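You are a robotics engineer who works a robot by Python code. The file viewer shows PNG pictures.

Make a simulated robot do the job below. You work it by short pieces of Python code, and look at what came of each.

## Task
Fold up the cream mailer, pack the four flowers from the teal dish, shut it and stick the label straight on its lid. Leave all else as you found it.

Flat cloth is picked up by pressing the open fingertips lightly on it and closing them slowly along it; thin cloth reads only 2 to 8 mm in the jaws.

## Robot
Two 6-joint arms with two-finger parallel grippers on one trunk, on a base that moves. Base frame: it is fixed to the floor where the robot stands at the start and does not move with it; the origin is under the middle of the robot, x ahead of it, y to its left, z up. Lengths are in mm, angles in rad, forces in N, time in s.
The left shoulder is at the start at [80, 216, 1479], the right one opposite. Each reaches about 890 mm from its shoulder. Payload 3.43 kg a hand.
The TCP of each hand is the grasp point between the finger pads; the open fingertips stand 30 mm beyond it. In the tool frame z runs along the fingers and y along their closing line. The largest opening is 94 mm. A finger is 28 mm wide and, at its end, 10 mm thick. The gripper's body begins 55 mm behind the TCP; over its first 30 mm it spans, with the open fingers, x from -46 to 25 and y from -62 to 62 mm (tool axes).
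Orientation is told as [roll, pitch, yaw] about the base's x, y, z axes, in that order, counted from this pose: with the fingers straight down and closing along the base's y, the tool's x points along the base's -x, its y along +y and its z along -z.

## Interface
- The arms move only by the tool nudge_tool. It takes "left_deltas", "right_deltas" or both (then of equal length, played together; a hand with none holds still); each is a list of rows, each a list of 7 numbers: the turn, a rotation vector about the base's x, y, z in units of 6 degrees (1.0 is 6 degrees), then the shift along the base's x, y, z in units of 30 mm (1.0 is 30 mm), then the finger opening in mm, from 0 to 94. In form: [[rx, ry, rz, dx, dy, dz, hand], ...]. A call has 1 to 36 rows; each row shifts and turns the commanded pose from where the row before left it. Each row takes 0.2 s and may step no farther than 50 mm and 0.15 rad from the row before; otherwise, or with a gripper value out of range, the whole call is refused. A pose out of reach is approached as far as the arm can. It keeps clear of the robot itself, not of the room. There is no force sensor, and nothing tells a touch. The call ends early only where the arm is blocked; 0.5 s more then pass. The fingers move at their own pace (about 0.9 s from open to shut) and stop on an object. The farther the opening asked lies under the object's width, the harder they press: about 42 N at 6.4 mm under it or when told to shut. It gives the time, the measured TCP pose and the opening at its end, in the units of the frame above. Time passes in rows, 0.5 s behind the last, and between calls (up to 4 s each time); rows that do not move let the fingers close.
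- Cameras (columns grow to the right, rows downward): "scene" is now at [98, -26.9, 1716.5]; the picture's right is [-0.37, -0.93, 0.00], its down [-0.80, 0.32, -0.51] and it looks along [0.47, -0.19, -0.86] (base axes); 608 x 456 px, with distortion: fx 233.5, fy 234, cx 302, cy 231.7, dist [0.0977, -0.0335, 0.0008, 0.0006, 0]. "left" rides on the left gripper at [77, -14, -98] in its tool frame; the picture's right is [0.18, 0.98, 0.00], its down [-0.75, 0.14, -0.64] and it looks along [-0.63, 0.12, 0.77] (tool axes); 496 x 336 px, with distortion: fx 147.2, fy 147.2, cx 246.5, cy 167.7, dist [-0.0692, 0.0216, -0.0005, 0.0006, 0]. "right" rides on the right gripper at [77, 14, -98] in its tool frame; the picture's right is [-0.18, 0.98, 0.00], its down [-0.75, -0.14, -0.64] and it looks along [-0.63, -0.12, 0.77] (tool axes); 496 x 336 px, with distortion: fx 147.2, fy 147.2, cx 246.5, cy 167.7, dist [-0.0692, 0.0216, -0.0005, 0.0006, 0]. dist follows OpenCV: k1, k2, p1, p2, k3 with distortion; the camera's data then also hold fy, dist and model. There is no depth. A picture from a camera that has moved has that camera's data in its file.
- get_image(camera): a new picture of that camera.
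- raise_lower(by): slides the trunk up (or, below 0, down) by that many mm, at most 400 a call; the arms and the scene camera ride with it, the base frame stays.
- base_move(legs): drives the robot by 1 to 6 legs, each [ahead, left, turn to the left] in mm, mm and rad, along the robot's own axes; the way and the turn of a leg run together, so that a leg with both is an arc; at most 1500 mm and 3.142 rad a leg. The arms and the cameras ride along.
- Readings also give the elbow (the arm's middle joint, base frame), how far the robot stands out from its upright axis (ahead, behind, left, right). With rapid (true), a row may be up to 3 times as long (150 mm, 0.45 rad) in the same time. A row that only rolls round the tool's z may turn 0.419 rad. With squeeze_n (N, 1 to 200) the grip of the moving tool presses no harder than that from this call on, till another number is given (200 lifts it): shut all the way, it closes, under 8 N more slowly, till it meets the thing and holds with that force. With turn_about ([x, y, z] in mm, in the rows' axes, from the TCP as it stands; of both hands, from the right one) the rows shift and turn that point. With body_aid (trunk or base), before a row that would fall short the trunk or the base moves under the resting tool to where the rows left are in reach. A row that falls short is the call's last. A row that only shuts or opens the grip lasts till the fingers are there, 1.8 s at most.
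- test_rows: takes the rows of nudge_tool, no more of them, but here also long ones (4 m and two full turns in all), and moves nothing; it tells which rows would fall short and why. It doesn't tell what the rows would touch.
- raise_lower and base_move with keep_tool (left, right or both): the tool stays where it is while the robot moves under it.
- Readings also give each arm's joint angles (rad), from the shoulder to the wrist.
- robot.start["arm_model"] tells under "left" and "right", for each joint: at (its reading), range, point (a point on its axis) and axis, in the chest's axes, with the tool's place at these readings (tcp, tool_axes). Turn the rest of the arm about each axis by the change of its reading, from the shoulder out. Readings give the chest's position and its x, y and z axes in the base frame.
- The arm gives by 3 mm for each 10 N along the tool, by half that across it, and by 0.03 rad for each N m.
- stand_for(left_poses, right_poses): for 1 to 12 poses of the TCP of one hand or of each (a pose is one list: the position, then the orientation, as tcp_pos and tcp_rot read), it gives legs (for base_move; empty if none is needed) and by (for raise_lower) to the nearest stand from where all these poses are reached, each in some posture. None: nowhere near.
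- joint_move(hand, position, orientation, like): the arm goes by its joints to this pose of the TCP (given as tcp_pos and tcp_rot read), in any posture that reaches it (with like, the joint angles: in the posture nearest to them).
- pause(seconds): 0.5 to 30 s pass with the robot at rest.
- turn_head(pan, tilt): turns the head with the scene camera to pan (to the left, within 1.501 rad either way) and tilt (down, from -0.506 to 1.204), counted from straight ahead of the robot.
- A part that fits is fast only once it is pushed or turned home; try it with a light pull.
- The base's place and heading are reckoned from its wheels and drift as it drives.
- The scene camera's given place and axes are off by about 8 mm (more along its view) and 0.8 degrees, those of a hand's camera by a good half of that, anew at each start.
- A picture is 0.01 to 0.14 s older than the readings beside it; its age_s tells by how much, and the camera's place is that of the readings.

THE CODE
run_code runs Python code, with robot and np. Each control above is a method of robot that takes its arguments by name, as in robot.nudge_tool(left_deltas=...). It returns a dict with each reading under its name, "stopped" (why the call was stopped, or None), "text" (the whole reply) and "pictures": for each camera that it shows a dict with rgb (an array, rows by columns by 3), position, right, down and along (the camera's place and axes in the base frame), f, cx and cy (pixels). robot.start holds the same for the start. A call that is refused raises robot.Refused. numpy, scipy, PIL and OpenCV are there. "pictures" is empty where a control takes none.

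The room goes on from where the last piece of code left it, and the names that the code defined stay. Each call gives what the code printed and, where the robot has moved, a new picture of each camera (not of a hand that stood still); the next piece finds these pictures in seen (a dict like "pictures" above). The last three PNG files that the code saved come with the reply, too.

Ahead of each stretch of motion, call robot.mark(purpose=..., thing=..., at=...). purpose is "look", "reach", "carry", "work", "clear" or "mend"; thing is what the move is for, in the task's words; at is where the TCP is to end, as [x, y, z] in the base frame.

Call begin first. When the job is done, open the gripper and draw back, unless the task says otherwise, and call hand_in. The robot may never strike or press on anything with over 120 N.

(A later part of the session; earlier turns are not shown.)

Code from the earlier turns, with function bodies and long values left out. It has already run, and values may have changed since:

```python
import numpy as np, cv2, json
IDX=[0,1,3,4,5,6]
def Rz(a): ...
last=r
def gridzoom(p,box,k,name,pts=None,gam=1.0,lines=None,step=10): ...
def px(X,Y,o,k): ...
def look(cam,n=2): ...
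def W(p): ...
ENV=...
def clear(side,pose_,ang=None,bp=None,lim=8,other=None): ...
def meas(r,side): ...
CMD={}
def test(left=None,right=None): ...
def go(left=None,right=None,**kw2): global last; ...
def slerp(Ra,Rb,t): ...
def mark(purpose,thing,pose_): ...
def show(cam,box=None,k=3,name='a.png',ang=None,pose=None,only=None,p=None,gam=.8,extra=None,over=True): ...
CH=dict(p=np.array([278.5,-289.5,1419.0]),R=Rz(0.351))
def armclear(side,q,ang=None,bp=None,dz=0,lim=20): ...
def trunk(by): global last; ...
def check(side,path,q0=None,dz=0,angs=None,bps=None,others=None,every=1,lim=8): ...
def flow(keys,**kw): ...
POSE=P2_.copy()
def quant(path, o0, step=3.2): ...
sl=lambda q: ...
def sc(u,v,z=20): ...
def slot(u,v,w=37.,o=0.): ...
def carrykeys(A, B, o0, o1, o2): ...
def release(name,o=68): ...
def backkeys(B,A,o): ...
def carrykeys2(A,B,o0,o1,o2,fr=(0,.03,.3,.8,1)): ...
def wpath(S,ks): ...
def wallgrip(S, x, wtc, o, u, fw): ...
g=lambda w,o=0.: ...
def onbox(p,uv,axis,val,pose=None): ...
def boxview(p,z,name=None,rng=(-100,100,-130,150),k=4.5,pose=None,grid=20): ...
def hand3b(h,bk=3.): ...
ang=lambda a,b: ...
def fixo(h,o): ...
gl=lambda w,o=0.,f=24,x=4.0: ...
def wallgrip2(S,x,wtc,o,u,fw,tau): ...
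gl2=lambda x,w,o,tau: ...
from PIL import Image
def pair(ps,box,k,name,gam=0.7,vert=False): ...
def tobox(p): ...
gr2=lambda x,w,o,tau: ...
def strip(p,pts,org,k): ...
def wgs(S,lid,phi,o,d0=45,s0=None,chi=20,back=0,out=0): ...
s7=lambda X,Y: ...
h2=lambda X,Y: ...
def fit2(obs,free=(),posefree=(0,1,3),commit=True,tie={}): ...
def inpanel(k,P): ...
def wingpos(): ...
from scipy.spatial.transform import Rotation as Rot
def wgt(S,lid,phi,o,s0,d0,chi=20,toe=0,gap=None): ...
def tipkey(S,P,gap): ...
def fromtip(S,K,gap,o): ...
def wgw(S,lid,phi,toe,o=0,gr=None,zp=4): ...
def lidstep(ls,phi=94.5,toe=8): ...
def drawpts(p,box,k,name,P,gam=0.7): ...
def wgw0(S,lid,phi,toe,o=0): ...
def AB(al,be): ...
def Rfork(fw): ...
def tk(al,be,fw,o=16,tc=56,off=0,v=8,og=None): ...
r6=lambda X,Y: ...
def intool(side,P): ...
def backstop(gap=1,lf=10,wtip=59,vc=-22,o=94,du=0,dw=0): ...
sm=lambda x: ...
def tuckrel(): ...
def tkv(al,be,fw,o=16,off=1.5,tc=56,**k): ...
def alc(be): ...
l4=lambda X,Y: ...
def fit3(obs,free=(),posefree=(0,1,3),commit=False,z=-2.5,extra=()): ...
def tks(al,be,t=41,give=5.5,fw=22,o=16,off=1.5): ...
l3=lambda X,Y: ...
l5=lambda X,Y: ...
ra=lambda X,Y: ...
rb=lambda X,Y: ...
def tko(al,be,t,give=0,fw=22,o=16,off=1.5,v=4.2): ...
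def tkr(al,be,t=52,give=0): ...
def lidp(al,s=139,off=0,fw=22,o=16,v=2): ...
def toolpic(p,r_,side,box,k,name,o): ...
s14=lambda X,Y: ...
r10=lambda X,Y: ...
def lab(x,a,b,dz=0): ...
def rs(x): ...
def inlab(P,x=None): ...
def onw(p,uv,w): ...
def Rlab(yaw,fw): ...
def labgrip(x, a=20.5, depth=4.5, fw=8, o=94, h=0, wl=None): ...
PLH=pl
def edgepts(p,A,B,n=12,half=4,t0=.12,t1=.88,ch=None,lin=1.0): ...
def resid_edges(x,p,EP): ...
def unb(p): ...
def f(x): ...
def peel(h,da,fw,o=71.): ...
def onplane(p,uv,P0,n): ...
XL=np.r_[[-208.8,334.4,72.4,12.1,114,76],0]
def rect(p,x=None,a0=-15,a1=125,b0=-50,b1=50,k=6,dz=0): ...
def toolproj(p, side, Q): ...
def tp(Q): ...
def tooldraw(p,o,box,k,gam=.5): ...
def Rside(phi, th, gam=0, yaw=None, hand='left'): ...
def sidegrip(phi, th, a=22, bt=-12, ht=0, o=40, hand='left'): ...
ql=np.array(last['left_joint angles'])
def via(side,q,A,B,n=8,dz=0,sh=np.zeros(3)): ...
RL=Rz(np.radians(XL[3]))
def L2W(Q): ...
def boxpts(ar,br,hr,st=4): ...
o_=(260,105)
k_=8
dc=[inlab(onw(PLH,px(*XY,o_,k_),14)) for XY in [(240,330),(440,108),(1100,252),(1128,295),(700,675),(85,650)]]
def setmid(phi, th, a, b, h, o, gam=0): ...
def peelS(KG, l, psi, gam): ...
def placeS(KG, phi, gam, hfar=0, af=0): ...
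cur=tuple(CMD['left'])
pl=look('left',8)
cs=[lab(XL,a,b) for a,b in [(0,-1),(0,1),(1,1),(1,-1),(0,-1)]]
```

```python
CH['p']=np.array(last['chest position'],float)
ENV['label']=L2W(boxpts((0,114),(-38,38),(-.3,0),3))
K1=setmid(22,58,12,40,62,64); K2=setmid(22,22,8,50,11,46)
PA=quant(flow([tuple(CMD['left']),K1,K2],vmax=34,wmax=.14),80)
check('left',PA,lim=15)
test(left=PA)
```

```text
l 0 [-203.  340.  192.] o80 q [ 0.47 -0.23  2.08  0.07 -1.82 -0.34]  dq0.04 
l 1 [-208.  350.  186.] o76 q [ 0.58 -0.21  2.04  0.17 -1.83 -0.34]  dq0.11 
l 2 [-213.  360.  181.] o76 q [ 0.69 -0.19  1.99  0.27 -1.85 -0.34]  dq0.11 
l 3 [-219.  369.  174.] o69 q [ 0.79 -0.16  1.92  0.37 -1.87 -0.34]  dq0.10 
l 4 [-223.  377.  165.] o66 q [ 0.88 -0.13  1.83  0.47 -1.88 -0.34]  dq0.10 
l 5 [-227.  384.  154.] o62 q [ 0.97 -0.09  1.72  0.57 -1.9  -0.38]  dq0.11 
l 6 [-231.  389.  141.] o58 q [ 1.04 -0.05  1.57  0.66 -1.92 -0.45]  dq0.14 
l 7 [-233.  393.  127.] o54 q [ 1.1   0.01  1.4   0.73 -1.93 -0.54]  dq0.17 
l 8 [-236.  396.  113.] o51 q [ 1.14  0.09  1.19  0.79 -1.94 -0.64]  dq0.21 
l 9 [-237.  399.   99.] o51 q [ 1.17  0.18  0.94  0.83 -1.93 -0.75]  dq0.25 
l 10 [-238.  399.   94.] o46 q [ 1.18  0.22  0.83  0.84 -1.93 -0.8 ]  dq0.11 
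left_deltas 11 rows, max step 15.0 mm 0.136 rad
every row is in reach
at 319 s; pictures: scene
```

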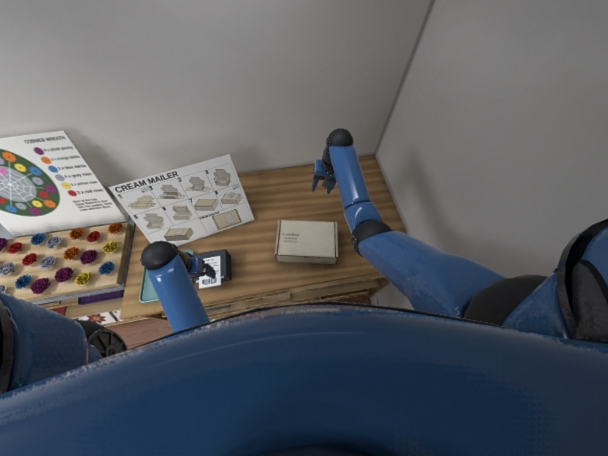

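```python
mark('reach','label',PA[-1]); r=go(left=PA)
pl=look('left',8); PLS=pl
cs=[lab(XL,a,b) for a,b in [(0,-1),(0,1),(1,1),(1,-1),(0,-1)]]
bar=L2W([(24,-51.5,-.5),(24,51.5,-.5),(32,51.5,-.5),(32,51.5,-8),(24,51.5,-8),(24,51.5,-.5)]); dsp=L2W([(31.5,-58,-.5),(31.5,58,-.5),(31.5,58,-72),(31.5,-58,-72),(31.5,-58,-.5)])
drawpts(pl,(180,70,330,210),7,'a.png',[cs,bar,dsp])
gridzoom(pl,(180,70,330,210),7,'b.png',gam=.7)
```

```text
left: cmd [-238.1  399.4   94.3] meas-cmd [-1.5  1.9  0.6] fk-cmd [-0.9  1.9  2. ] rot [-0.5 -0.1  0.1] open 46.0 (cmd 46) q [ 1.19  0.23  0.82  0.84 -1.93 -0.8 ]
right: cmd [150. -70. 230.] meas-cmd [ 0.8  1.6 -0. ] fk-cmd [1.3 1.8 2.6] rot [0.1 0.3 0.3] open 50.1 (cmd 50) q [-0.1   0.58  1.14  0.17 -1.68  0.26]
t 321.3 stopped None chest [281.4, -289.6, 1505.8]
at 321 s; pictures: scene, left, a.png, b.png
```

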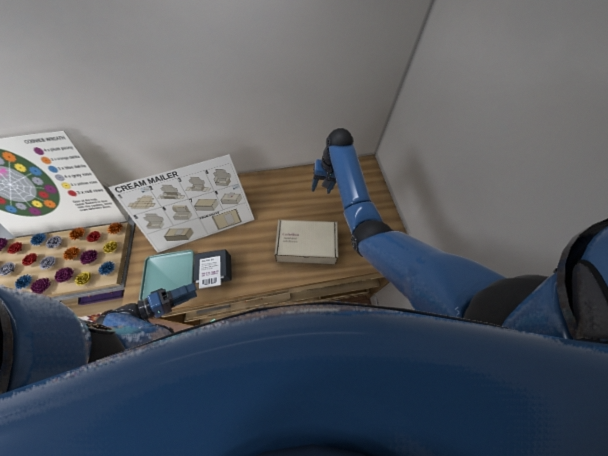

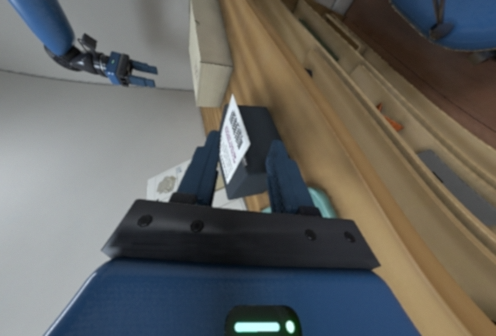

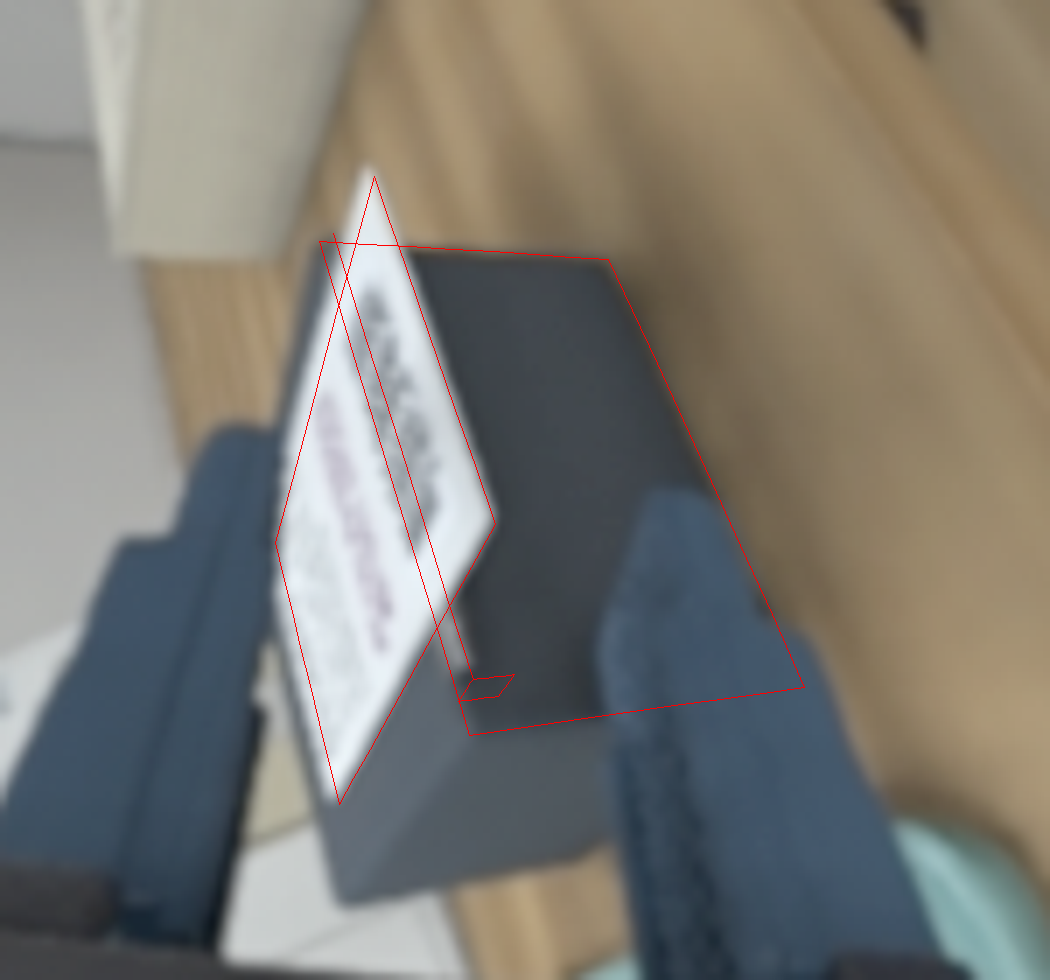

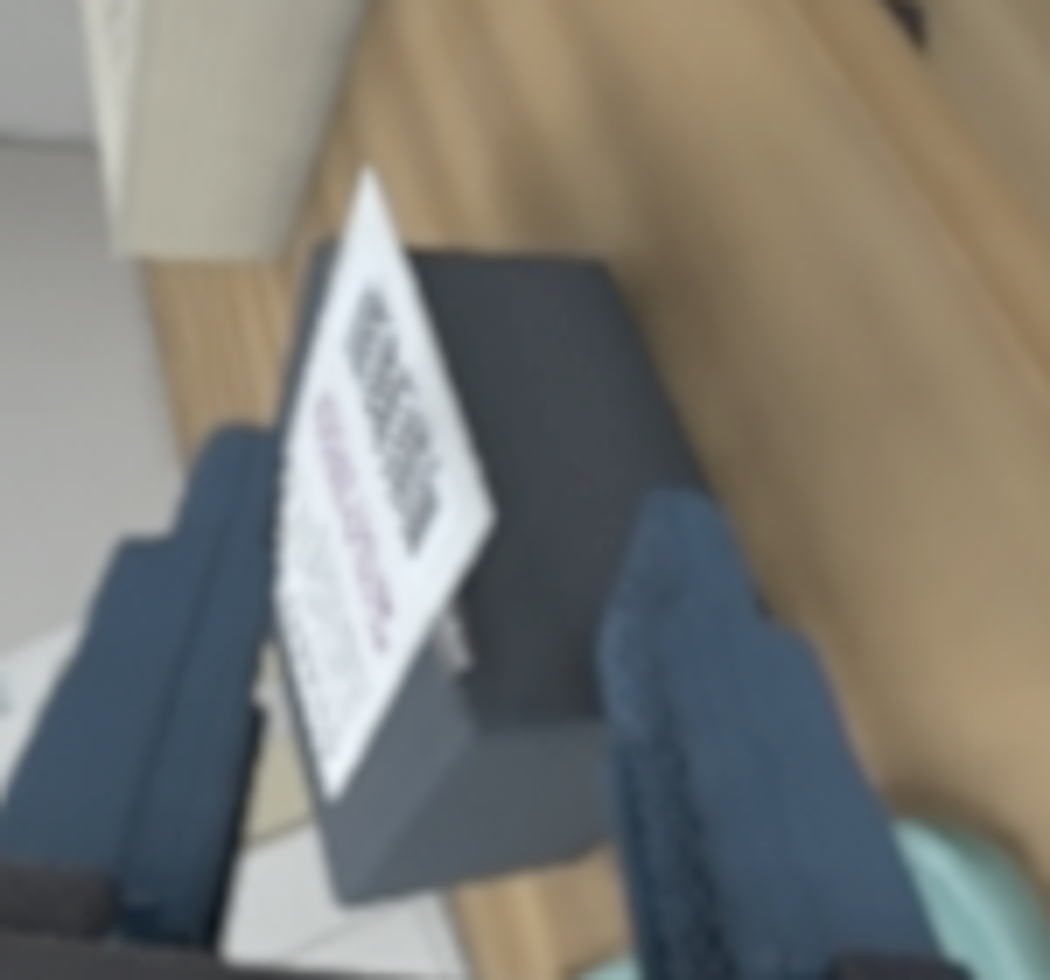

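```python
bias=np.array([-1.0,1.6,0.5])
K3=unb(setmid(22,16,17,14,2,40,gam=2)); K4=unb(setmid(22,13,21.3,-18,-1.5,34,gam=4))
PI=quant(flow([tuple(CMD['left']),K3,K4],vmax=20,wmax=.1),46)
check('left',PI,lim=15)
test(left=PI)
```

```text
l 0 [-235.  394.   92.] o46 q [ 1.17  0.23  0.81  0.85 -1.92 -0.8 ]  dq0.02 disp:f+=25
l 1 [-228.  381.   87.] o43 q [ 1.15  0.23  0.75  0.88 -1.9  -0.81]  dq0.06 disp:f+=20 bar:f+=15 label:f+=12
l 2 [-222.  367.   83.] o43 q [ 1.13  0.23  0.7   0.9  -1.88 -0.82]  dq0.05 disp:f+=17 bar:f+=14 label:f+b=8
l 3 [-216.  353.   80.] o38 q [ 1.1   0.22  0.7   0.93 -1.87 -0.8 ]  dq0.03 disp:f+=14 bar:f+=12 label:f+b=4
l 4 [-212.  340.   79.] o38 q [ 1.07  0.2   0.71  0.96 -1.86 -0.78]  dq0.03 disp:f+=13 bar:f+=13 dish:body=13 label:f+b=3
l 5 [-210.  335.   79.] o34 q [ 1.06  0.19  0.71  0.97 -1.86 -0.77]  dq0.01 disp:f+=12 bar:f+=11 dish:body=14 label:f+b=1
left_deltas 6 rows, max step 15.7 mm 0.04 rad
every row is in reach
at 321 s; pictures: scene
```

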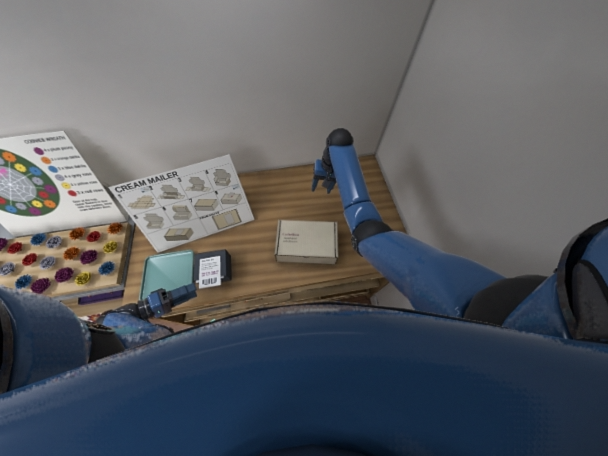

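```python
PI=[(p[0],p[1],42.) for p in PI]
mark('reach','label',PI[-1]); r=go(left=PI)
pl=look('left',8); PLI=pl; ps=look('scene',6)
P,R=meas(last,'left')
for nm,Q in [('tip far',[-14,0,29]),('pad front far',[-14,0,4]),('pad front near',[14,0,4]),('pad -25 far',[-14,0,-25])]: print(nm,inlab(P+R@np.array(Q)).round(1))
drawpts(pl,(180,90,330,230),7,'a.png',[cs,bar[:3]])
show('scene',(165,240,245,305),12,'b.png',p=ps,over=False)
```

```text
left: cmd [-210.1  335.3   78.6] meas-cmd [ 0.3  0.2 -0.8] fk-cmd [-0.   0.5  1.4] rot [-0.4  0.1  0. ] open 42.1 (cmd 42) q [ 1.06  0.19  0.71  0.97 -1.87 -0.77]
right: cmd [150. -70. 230.] meas-cmd [ 1.   2.3 -0. ] fk-cmd [1.4 2.4 2.7] rot [0.1 0.3 0.3] open 50.1 (cmd 50) q [-0.1   0.58  1.14  0.17 -1.68  0.26]
t 323.1 stopped None chest [281.3, -288.6, 1505.8]
tip far [ 22.2 -19.7  -2.7]
pad front far [13.5  3.   3.4]
pad front near [-12.4  -7.5   5.4]
pad -25 far [ 3.5 29.2 10.5]
at 323 s; pictures: scene, left, a.png, b.png
```

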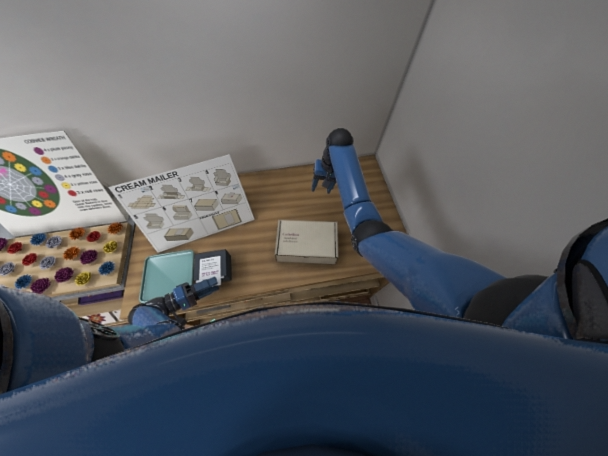

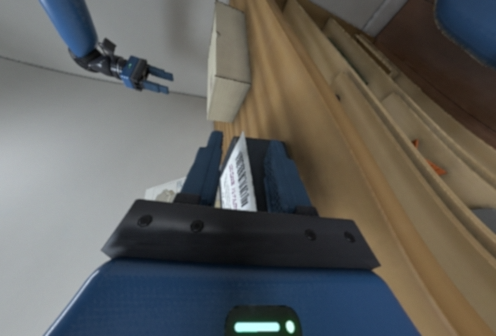

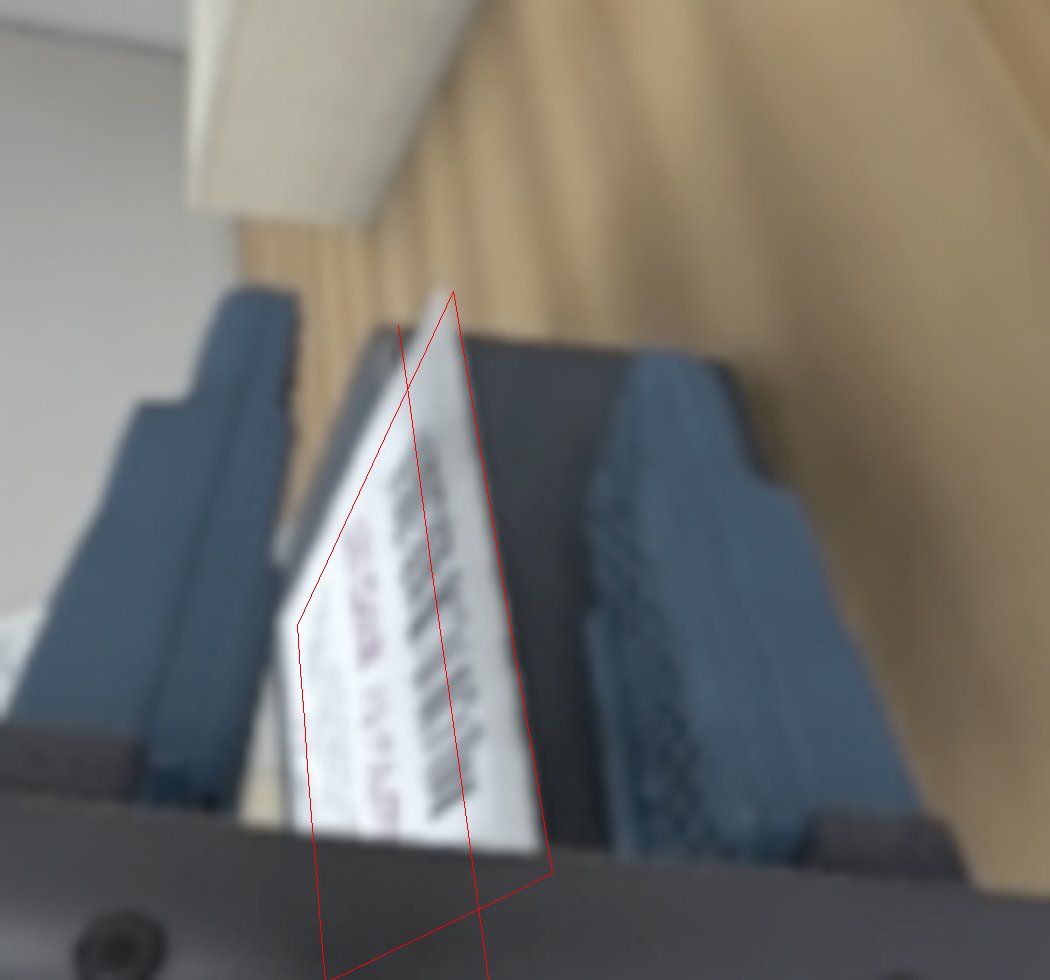

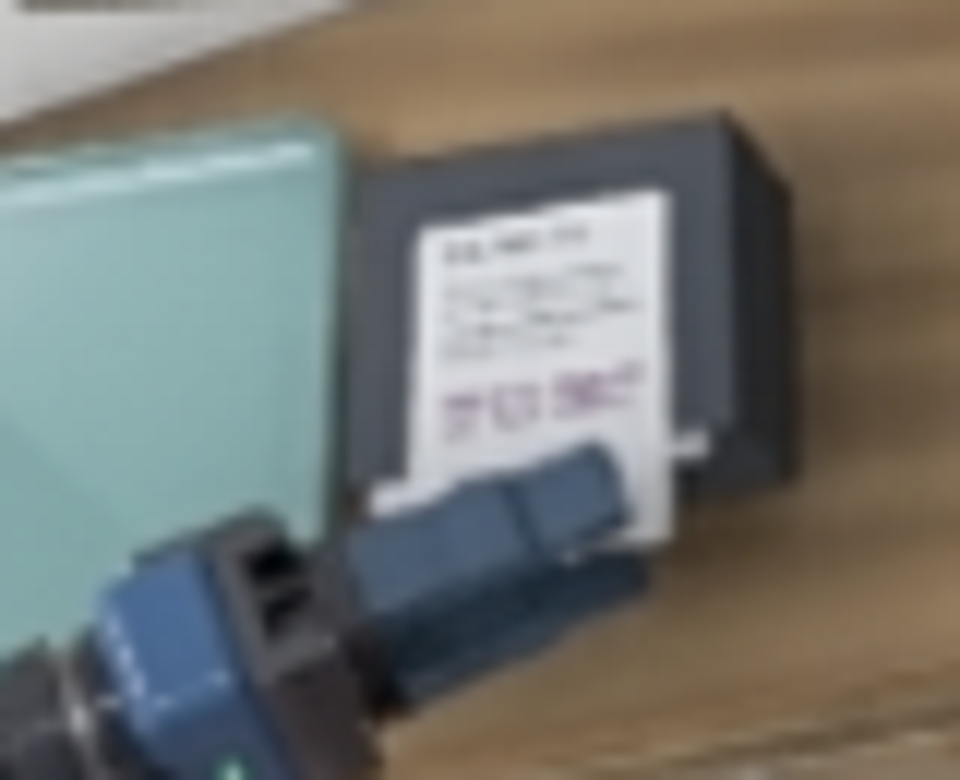

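```python
cur=tuple(CMD['left']); KC=(cur[0]+[0,0,1.2]+RL@np.array([-.3,0,0]),cur[1],0.)
mark('reach','label',KC); r=go(left=[(KC[0],KC[1],20.),KC],squeeze_n=40)
pl=look('left',8); PLJ=pl; ps=look('scene',6)
drawpts(pl,(180,90,330,230),7,'a.png',[cs,bar[:3]])
show('scene',(165,240,245,305),12,'b.png',p=ps,over=False)
```

```text
left: cmd [-210.4  335.3   79.8] meas-cmd [-0.4  0.5  2.5] fk-cmd [0.3 1.3 3.2] rot [-0.5 -0.  -0.2] open 4.4 (cmd 0) q [ 1.07  0.18  0.73  0.97 -1.87 -0.76]
right: cmd [150. -70. 230.] meas-cmd [-0.6  2.8  0.5] fk-cmd [1.1 1.8 2.3] rot [0.1 0.3 0.3] open 50.1 (cmd 50) q [-0.1   0.58  1.14  0.17 -1.68  0.26]
t 324.2 stopped None chest [281.0, -289.6, 1505.9]
at 324 s; pictures: scene, left, a.png, b.png
```

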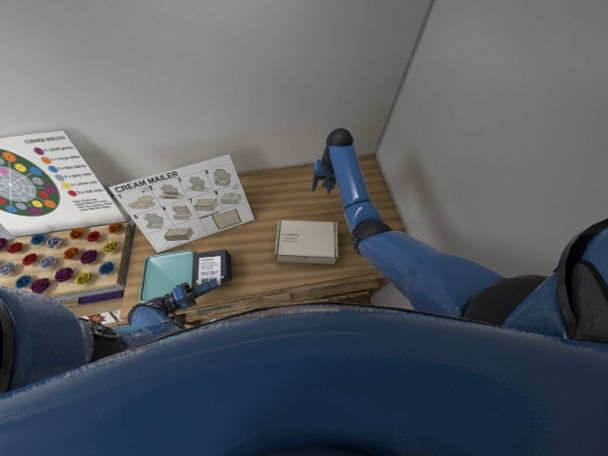

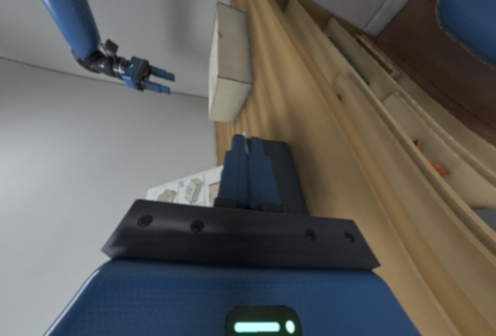

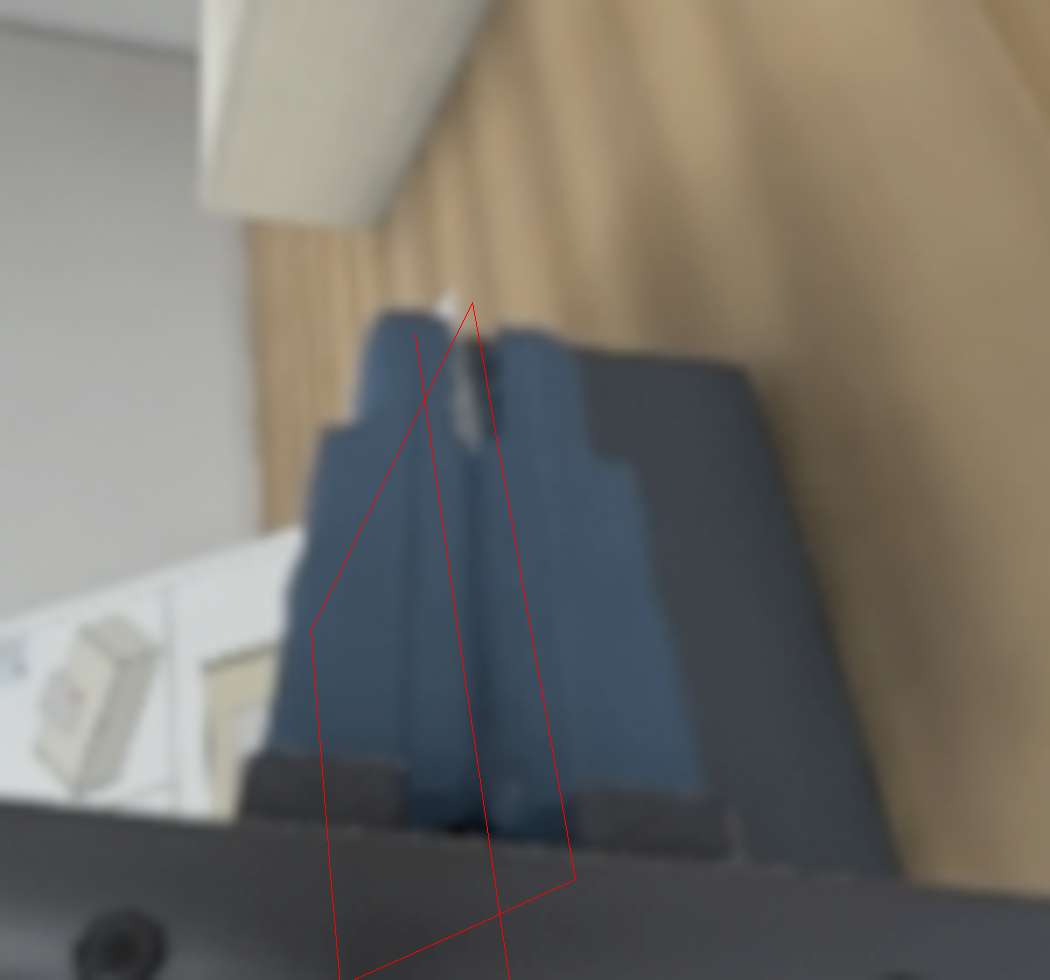

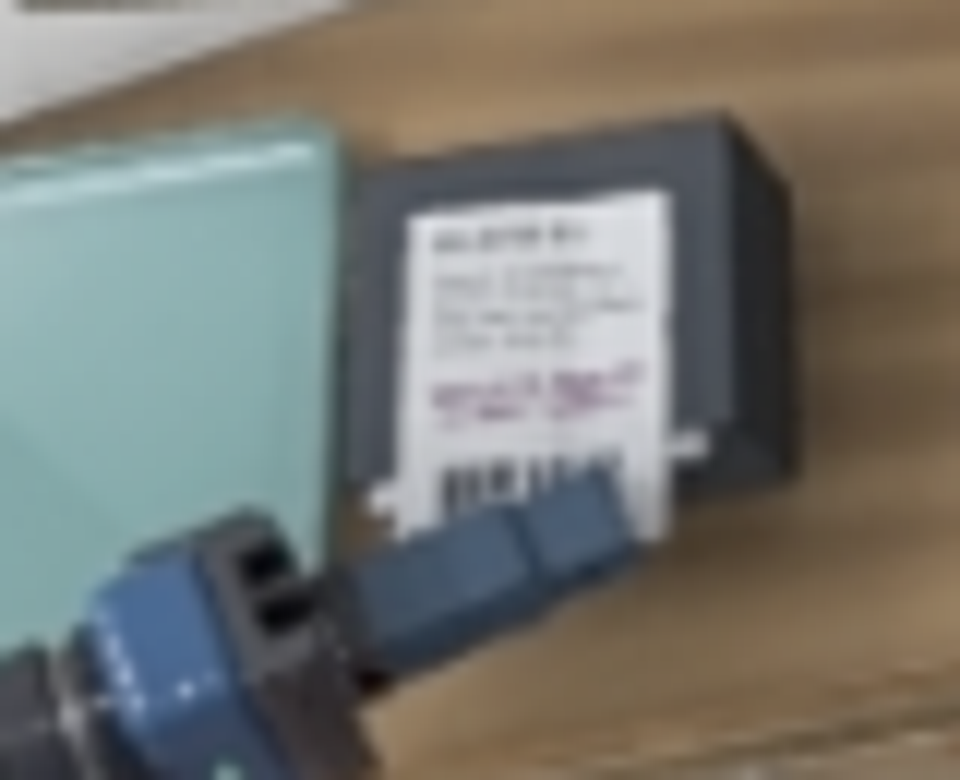

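```python
KG=tuple(CMD['left'])
ENV.pop('label',None)
def peel2(l,psi,gam,db=0):
    K=peelS(KG,l,psi,gam); return (K[0]+RL@np.array([0,db,0]),K[1],0.)
PE1=[peel2(5,40,3),peel2(14,38,8),peel2(26,36,13),peel2(36,35,16)]
check('left',PE1+[peel2(55,35,21),peel2(75,35,24),peel2(95,35,25),peel2(115,35,25,-4),peel2(130,35,25,-10)],lim=10)
test(left=PE1)
```

```text
l 0 [-209.  336.   83.] o0 q [ 1.05  0.17  0.78  0.96 -1.87 -0.69]  dq0.07 disp:f-=9 bar:f+=1
l 1 [-207.  336.   88.] o0 q [ 1.04  0.15  0.85  0.95 -1.89 -0.57]  dq0.12 disp:f+=8 bar:f+=1
l 2 [-204.  337.   95.] o0 q [ 1.02  0.13  0.92  0.94 -1.9  -0.45]  dq0.12 disp:f+=9 bar:f+=2
l 3 [-202.  337.  101.] o0 q [ 1.    0.12  0.97  0.93 -1.92 -0.37]  dq0.08 disp:f+=10 bar:f+=6
l 4 [-198.  338.  111.] o0 q [ 0.98  0.11  1.04  0.93 -1.94 -0.24]  dq0.13 disp:f+=17
l 5 [-194.  339.  123.] o0 q [ 0.96  0.1   1.1   0.93 -1.97 -0.15]  dq0.09 
l 6 [-190.  340.  134.] o0 q [ 0.95  0.09  1.15  0.95 -1.99 -0.09]  dq0.06 
l 7 [-186.  336.  146.] o0 q [ 0.94  0.07  1.21  0.97 -2.   -0.04]  dq0.06 
l 8 [-182.  331.  154.] o0 q [ 0.92  0.06  1.27  0.99 -2.01  0.  ]  dq0.05 
left_deltas 4 rows, max step 7.2 mm 0.087 rad
every row is in reach
at 324 s; pictures: scene
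```

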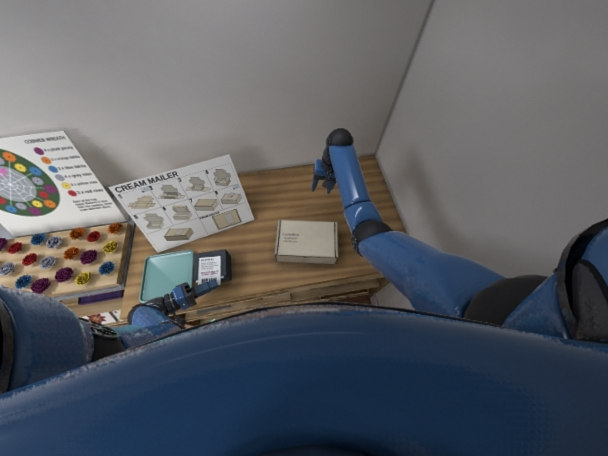

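```python
def tipa(K): return inlab(K[0]+K[1]@np.array([-14,3.2,29]))
a0=tipa(KG)[0]; print(tipa(KG).round(1))
PE=[]
for K,extra in zip(PE1,(0,0,1,3)):
    t=tipa(K); K=(K[0]+RL@np.array([min(0,a0+extra-t[0]),0,0]),K[1],0.); PE.append(K); print(t.round(1),tipa(K).round(1))
mark('work','label',PE[-1]); r=go(left=PE)
pl=look('left',8); ps=look('scene',6); pr=look('right',6)
drawpts(pl,(180,90,330,230),7,'a.png',[cs,bar[:3]])
show('scene',(165,240,245,305),12,'b.png',p=ps,over=False)
```

```text
[ 21.2 -19.1  -3.9]
[ 22.1 -19.1  -1.8] [ 21.2 -19.1  -1.8]
[ 23.4 -19.1   1.8] [ 21.2 -19.1   1.8]
[ 24.7 -19.1   6.7] [ 22.2 -19.1   6.7]
[ 25.8 -19.1  11.1] [ 24.2 -19.1  11.1]
left: cmd [-203.6  336.7  100.5] meas-cmd [-0.9  0.4  1. ] fk-cmd [0.3 0.7 1.9] rot [-0.5  0.3  0. ] open 4.4 (cmd 0) q [ 1.01  0.12  0.97  0.93 -1.93 -0.36]
right: cmd [150. -70. 230.] meas-cmd [-0.2  3.   0.4] fk-cmd [1.4 2.1 2.7] rot [0.1 0.3 0.3] open 50.1 (cmd 50) q [-0.1   0.58  1.14  0.17 -1.68  0.26]
t 325.4 stopped None chest [281.4, -289.1, 1505.8]
at 325 s; pictures: scene, left, a.png, b.png
```

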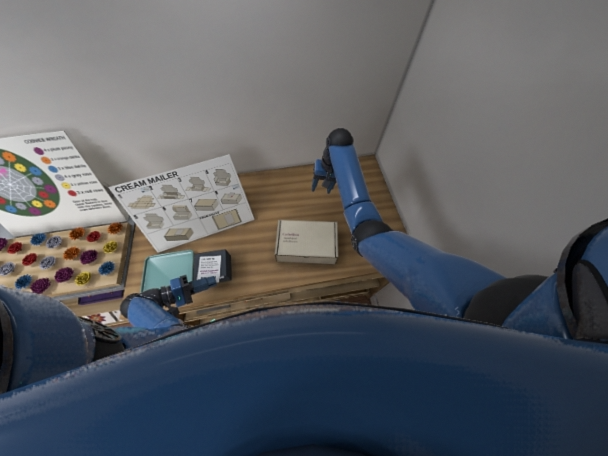

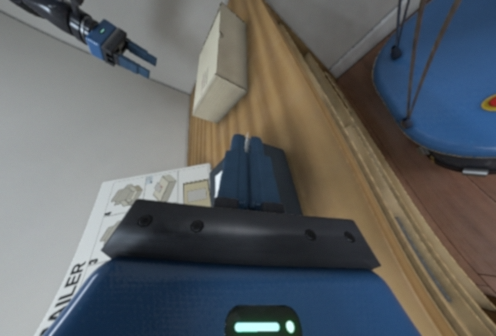

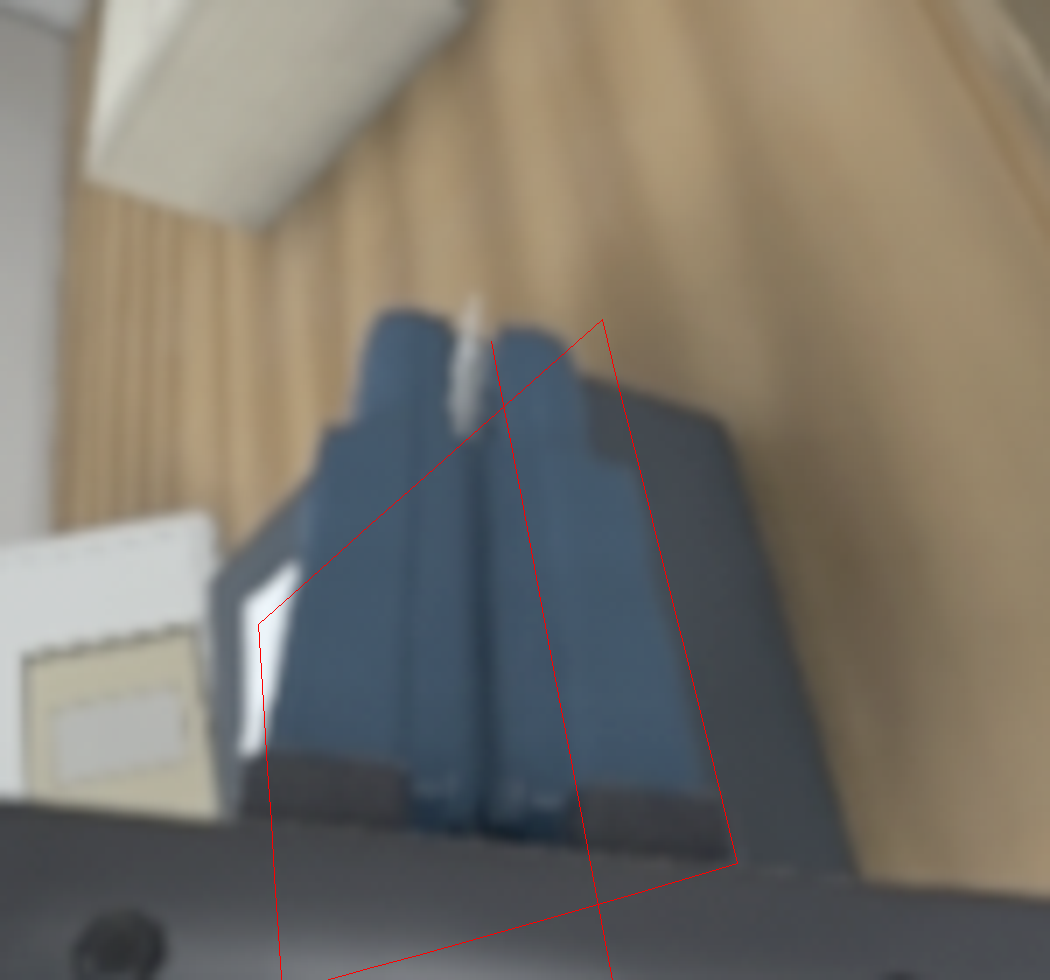

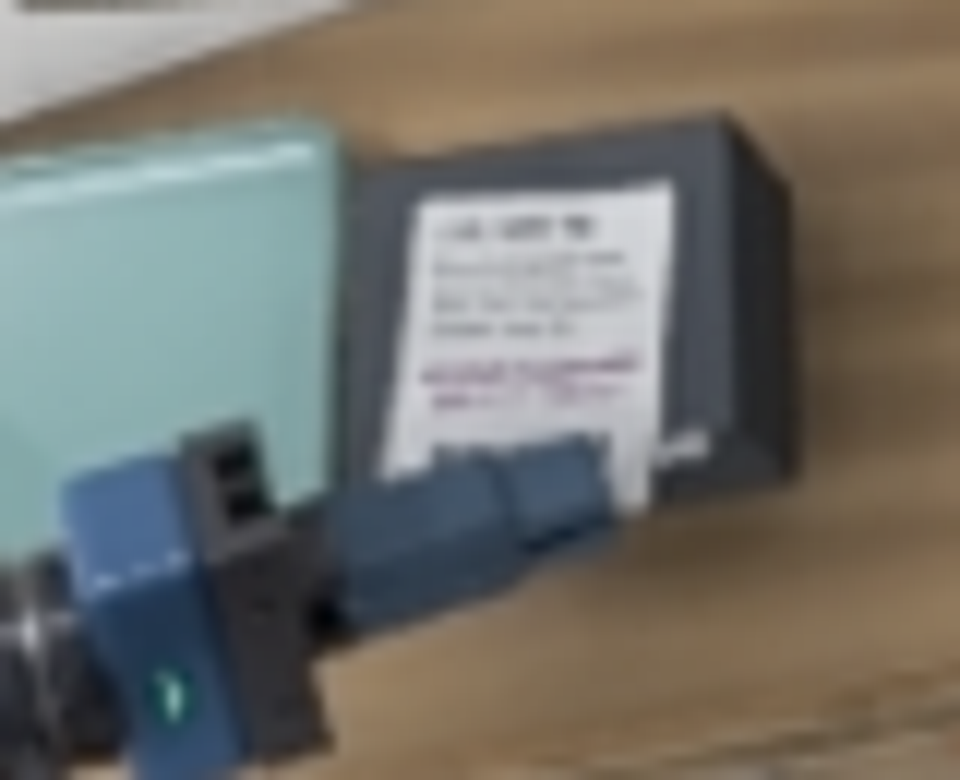

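```python
print(np.round(CMD['right'][1],2), POSE)
PHI=22.; TL=np.array([-1.,2.,0])      # TCP in label coordinates (a,b)
LC=np.array([-1.,-38.]); WL=80.
def Rlabel(gam,yaw=None,tw=0): return Rz(np.radians(POSE[3] if yaw is None else yaw))@Rot.from_rotvec([0,np.radians(gam),0]).as_matrix()@Rot.from_rotvec([np.radians(tw),0,0]).as_matrix()
def RLT(phi):
    f=np.radians(phi); z=np.array([np.sin(f),-np.cos(f),0]); x=np.array([-np.cos(f),-np.sin(f),0.]); return np.c_[x,np.cross(z,x),z]
def hold(gam,hfar=0,af=0,tw=0,bf=0,o=0.):
    Rl=Rlabel(gam,tw=tw); F=np.r_[LC,WL+hfar]+Rz(np.radians(POSE[3]))@np.array([57+af,bf,0])
    return (F+Rl@(TL-[114,0,0]),Rl@RLT(PHI),o)
def presser(a,b,h,o,lean=0,roll=0):
    R=Rlab(POSE[3],lean)@Rz(np.radians(roll)); C=np.r_[LC,WL+h]+Rz(np.radians(POSE[3]))@np.array([a-57,b,0])
    return (C-R@np.array([0,0,30.]),R,o)
for g,hf in [(35,20),(42,20),(42,0),(45,-8),(48,-15),(55,-25)]:
    K=hold(g,hf); Kr=presser(102,0,0,30)
    print(g,hf,K[0].round(0),clear('left',K,lim=30,other=Kr))
```

```text
[[-1.    0.   -0.  ]
 [-0.    0.98  0.17]
 [ 0.    0.17 -0.98]] [ -1.  -15.    0.   -0.2   0.    0. ]
35 20 [-38. -36. 166.] {'lid': ('body', 24.7), 'OTHER': ('f-b', 2.7)}
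42 20 [-29. -36. 177.] {'OTHER': ('f-b', -6.5)}
42 0 [-29. -36. 157.] {'lid': ('body', 18.2), 'tuck': ('body', 27.4), 'OTHER': ('body', -1.3)}
45 -8 [-25. -36. 153.] {'lid': ('body', 16.0), 'tuck': ('body', 26.7), 'OTHER': ('body', -3.2)}
48 -15 [-21. -36. 150.] {'lid': ('body', 14.8), 'tuck': ('body', 27.0), 'OTHER': ('body', -5.5)}
55 -25 [-10. -36. 149.] {'lid': ('body', 17.8), 'OTHER': ('body', -12.8)}
at 325 s; pictures: none, as the robot has not moved
```

```python
def presser(a,b,h,o,lean=0):
    # lowest tip edge at (a,b,h) in the placed label's frame
    R=Rlab(POSE[3],lean); C=np.r_[LC,WL+h]+Rz(np.radians(POSE[3]))@np.array([a-57,b,0])
    x=-13*np.clip(-lean/8,-1,1)
    return (C-R@np.array([x,0,29.]),R,o)
for ln in (-12,-16,-20):
    for g,hf in [(42,0),(48,-15),(52,-22)]:
        K=hold(g,hf); Kr=presser(103,0,0,30,ln)
        print(ln,g,hf,clear('left',K,lim=30,other=Kr), via('right',np.array(last['right_joint angles']),tuple(CMD['right']),Kr)[0][IDX].round(2))
cur=tuple(CMD['left'])
Ka=(cur[0]+RL@np.array([5,-4,32]),slerp(cur[1],hold(35,20)[1],.06),0.)
KH=hold(38,24)
Kb=(np.array([-150,215,185.]),slerp(cur[1],KH[1],.42),0.)
Kc=(np.array([-62,30,188.]),slerp(cur[1],KH[1],.85),0.)
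PC=flow([cur,Ka,Kb,Kc,KH],vmax=36,wmax=.12,e0=2,e1=2.5)
KR=presser(128,0,48,30,-18)
PR=quant(flow([tuple(CMD['right']),KR],n=len(PC),e0=4,e1=4),50)
check('left',PC,lim=25,others=PR); check('right',PR,every=4,lim=25,others=PC)
# label corners along the way
for K in PC[::2]:
    Rl=K[1]@RLT(PHI).T; cs_=[K[0]+Rl@(np.array([a,b,0])-TL) for a,b in [(114,38),(114,-38)]]; print(np.round(cs_).tolist())
test(left=PC,right=PR)
```

```text
-12 42 0 {'lid': ('body', 18.2), 'tuck': ('body', 27.4), 'OTHER': ('body', 5.9)} [-0.27  0.46  0.96  0.08 -1.61  0.4 ]
-12 48 -15 {'lid': ('body', 14.8), 'tuck': ('body', 27.0), 'OTHER': ('body', 2.2)} [-0.27  0.46  0.96  0.08 -1.61  0.4 ]
-12 52 -22 {'lid': ('body', 15.2), 'tuck': ('body', 29.2), 'OTHER': ('body', -1.3)} [-0.27  0.46  0.96  0.08 -1.61  0.4 ]
-16 42 0 {'lid': ('body', 18.2), 'tuck': ('body', 27.4), 'OTHER': ('body', 9.7)} [-0.25  0.53  0.84  0.11 -1.62  0.38]
-16 48 -15 {'lid': ('body', 14.8), 'tuck': ('body', 27.0), 'OTHER': ('body', 5.3)} [-0.25  0.53  0.84  0.11 -1.62  0.38]
-16 52 -22 {'lid': ('body', 15.2), 'tuck': ('body', 29.2), 'OTHER': ('body', 0.6)} [-0.25  0.53  0.84  0.11 -1.62  0.38]
-20 42 0 {'lid': ('body', 18.2), 'tuck': ('body', 27.4), 'OTHER': ('body', 9.7)} [-0.24  0.61  0.68  0.13 -1.61  0.36]
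-20 48 -15 {'lid': ('body', 14.8), 'tuck': ('body', 27.0), 'OTHER': ('body', 7.4)} [-0.24  0.61  0.68  0.13 -1.61  0.36]
-20 52 -22 {'lid': ('body', 15.2), 'tuck': ('body', 29.2), 'OTHER': ('body', 3.2)} [-0.24  0.61  0.68  0.13 -1.61  0.36]
l 0 [-202.  337.  109.] o0 q [ 1.    0.1   1.02  0.94 -1.94 -0.34]  dq0.05 disp:f+=17 bar:f+=15
l 1 [-197.  333.  135.] o0 q [ 0.98  0.06  1.16  0.99 -1.99 -0.23]  dq0.14 
l 2 [-186.  309.  158.] o0 q [ 0.92 -0.01  1.31  1.06 -2.   -0.09]  dq0.15 
l 3 [-175.  278.  171.] o0 q [ 0.83 -0.06  1.41  1.11 -1.97  0.02]  dq0.11 
l 4 [-162.  245.  179.] o0 q [ 0.73 -0.11  1.48  1.16 -1.91  0.1 ]  dq0.10 
l 5 [-149.  213.  185.] o0 q [ 0.62 -0.14  1.53  1.2  -1.83  0.18]  dq0.11 
l 6 [-135.  181.  190.] o0 q [ 0.5  -0.16  1.56  1.23 -1.74  0.25]  dq0.12 
l 7 [-120.  148.  192.] o0 q [ 0.37 -0.17  1.57  1.27 -1.64  0.31]  dq0.12 
l 8 [-104.  116.  194.] o0 q [ 0.25 -0.16  1.56  1.3  -1.54  0.36]  dq0.12 
l 9 [-88.  85. 193.] o0 q [ 0.13 -0.14  1.53  1.32 -1.44  0.4 ]  dq0.12 
l 10 [-73.  53. 191.] o0 q [ 0.02 -0.1   1.48  1.35 -1.34  0.43]  dq0.11 
l 11 [-58.  21. 187.] o0 q [-0.09 -0.06  1.41  1.38 -1.25  0.44]  dq0.10 
l 12 [-45. -10. 181.] o0 q [-0.18 -0.01  1.33  1.41 -1.17  0.44]  dq0.09 
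l 13 [-37. -29. 176.] o0 q [-0.23  0.03  1.27  1.43 -1.12  0.43]  dq0.06 
l 14 [-35. -36. 175.] o0 q [-0.25  0.04  1.25  1.44 -1.11  0.43]  dq0.02 
r 0 [149. -70. 229.] o50 q [-0.1   0.57  1.15  0.17 -1.68  0.26]  dq0.01 
r 4 [127. -61. 211.] o46 q [-0.14  0.57  1.09  0.15 -1.71  0.29]  dq0.02 
r 8 [ 97. -50. 185.] o39 q [-0.18  0.58  0.99  0.12 -1.74  0.33]  dq0.03 
r 12 [ 70. -40. 163.] o35 q [-0.22  0.6   0.87  0.11 -1.75  0.37]  dq0.03 
r 14 [ 67. -38. 160.] o30 q [-0.23  0.61  0.85  0.11 -1.75  0.37]  dq0.01 
[[-105.0, 395.0, 68.0], [-96.0, 321.0, 53.0]]
[[-89.0, 363.0, 112.0], [-82.0, 289.0, 99.0]]
[[-66.0, 296.0, 128.0], [-60.0, 221.0, 118.0]]
[[-40.0, 228.0, 133.0], [-36.0, 152.0, 125.0]]
[[-10.0, 160.0, 132.0], [-8.0, 85.0, 127.0]]
[[20.0, 93.0, 125.0], [22.0, 17.0, 122.0]]
[[46.0, 27.0, 111.0], [47.0, -49.0, 110.0]]
[[56.0, -0.0, 104.0], [56.0, -76.0, 104.0]]
left_deltas 15 rows, max step 35.6 mm 0.03 rad
right_deltas 15 rows, max step 10.3 mm 0.033 rad
every row is in reach
at 325 s; pictures: scene
```

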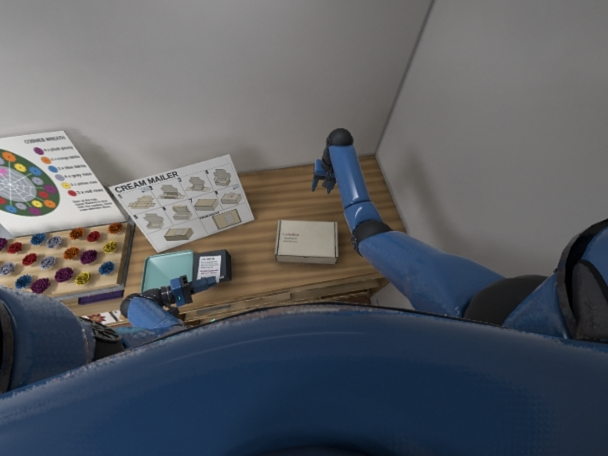

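```python
KH=hold(37,30)
Ka=(cur[0]+RL@np.array([5,-7,32]),slerp(cur[1],KH[1],.05),0.)
Kb=(np.array([-150,210,186.]),slerp(cur[1],KH[1],.42),0.)
Kc=(np.array([-64,30,190.]),slerp(cur[1],KH[1],.85),0.)
PC=flow([cur,Ka,Kb,Kc,KH],vmax=36,wmax=.12,e0=2.5,e1=2.5)
KR=presser(132,0,50,30,-18)
PR=quant(flow([tuple(CMD['right']),KR],n=len(PC),e0=4,e1=4),50)
test(left=PC,right=PR)
mark('carry','label',PC[-1]); r=go(left=PC,right=PR)
pl=look('left',8); ps=look('scene',8); pr=look('right',8)
def labelpts(side='left'):
    P,R=meas(last,side); Rl=R@RLT(PHI).T
    return [P+Rl@(np.array([a,b,0])-TL) for a,b in [(0,-38),(0,38),(114,38),(114,-38),(0,-38)]]
tgt=[np.r_[LC,WL]+Rz(np.radians(POSE[3]))@np.array([a,b,0]) for a,b in [(-57,-38),(-57,38),(57,38),(57,-38),(-57,-38)]]
drawpts(pr,(100,0,400,220),4,'a.png',[labelpts(),tgt],gam=1)
drawpts(ps,(255,190,365,285),10,'b.png',[labelpts(),tgt],gam=.8)
drawpts(pl,(150,60,350,230),5,'c.png',[labelpts(),tgt])
```

```text
left_deltas 16 rows, max step 33.4 mm 0.027 rad
right_deltas 16 rows, max step 9.1 mm 0.03 rad
every row is in reach
left: cmd [-35.8 -35.9 179.2] meas-cmd [-0.8  1.4  1.6] fk-cmd [0.1 2.  3. ] rot [-0.2  0.2  0.4] open 4.4 (cmd 0) q [-0.24  0.02  1.29  1.44 -1.11  0.44]
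right: cmd [ 70.6 -38.2 161.6] meas-cmd [ 1.1  2.1 -0.6] fk-cmd [1.8 2.7 1.8] rot [-0.2  0.1  0.2] open 30.4 (cmd 30) q [-0.23  0.63  0.81  0.11 -1.74  0.37]
t 329.1 stopped None chest [281.3, -289.1, 1505.8]
at 329 s; pictures: scene, right, left, a.png, b.png, c.png
```

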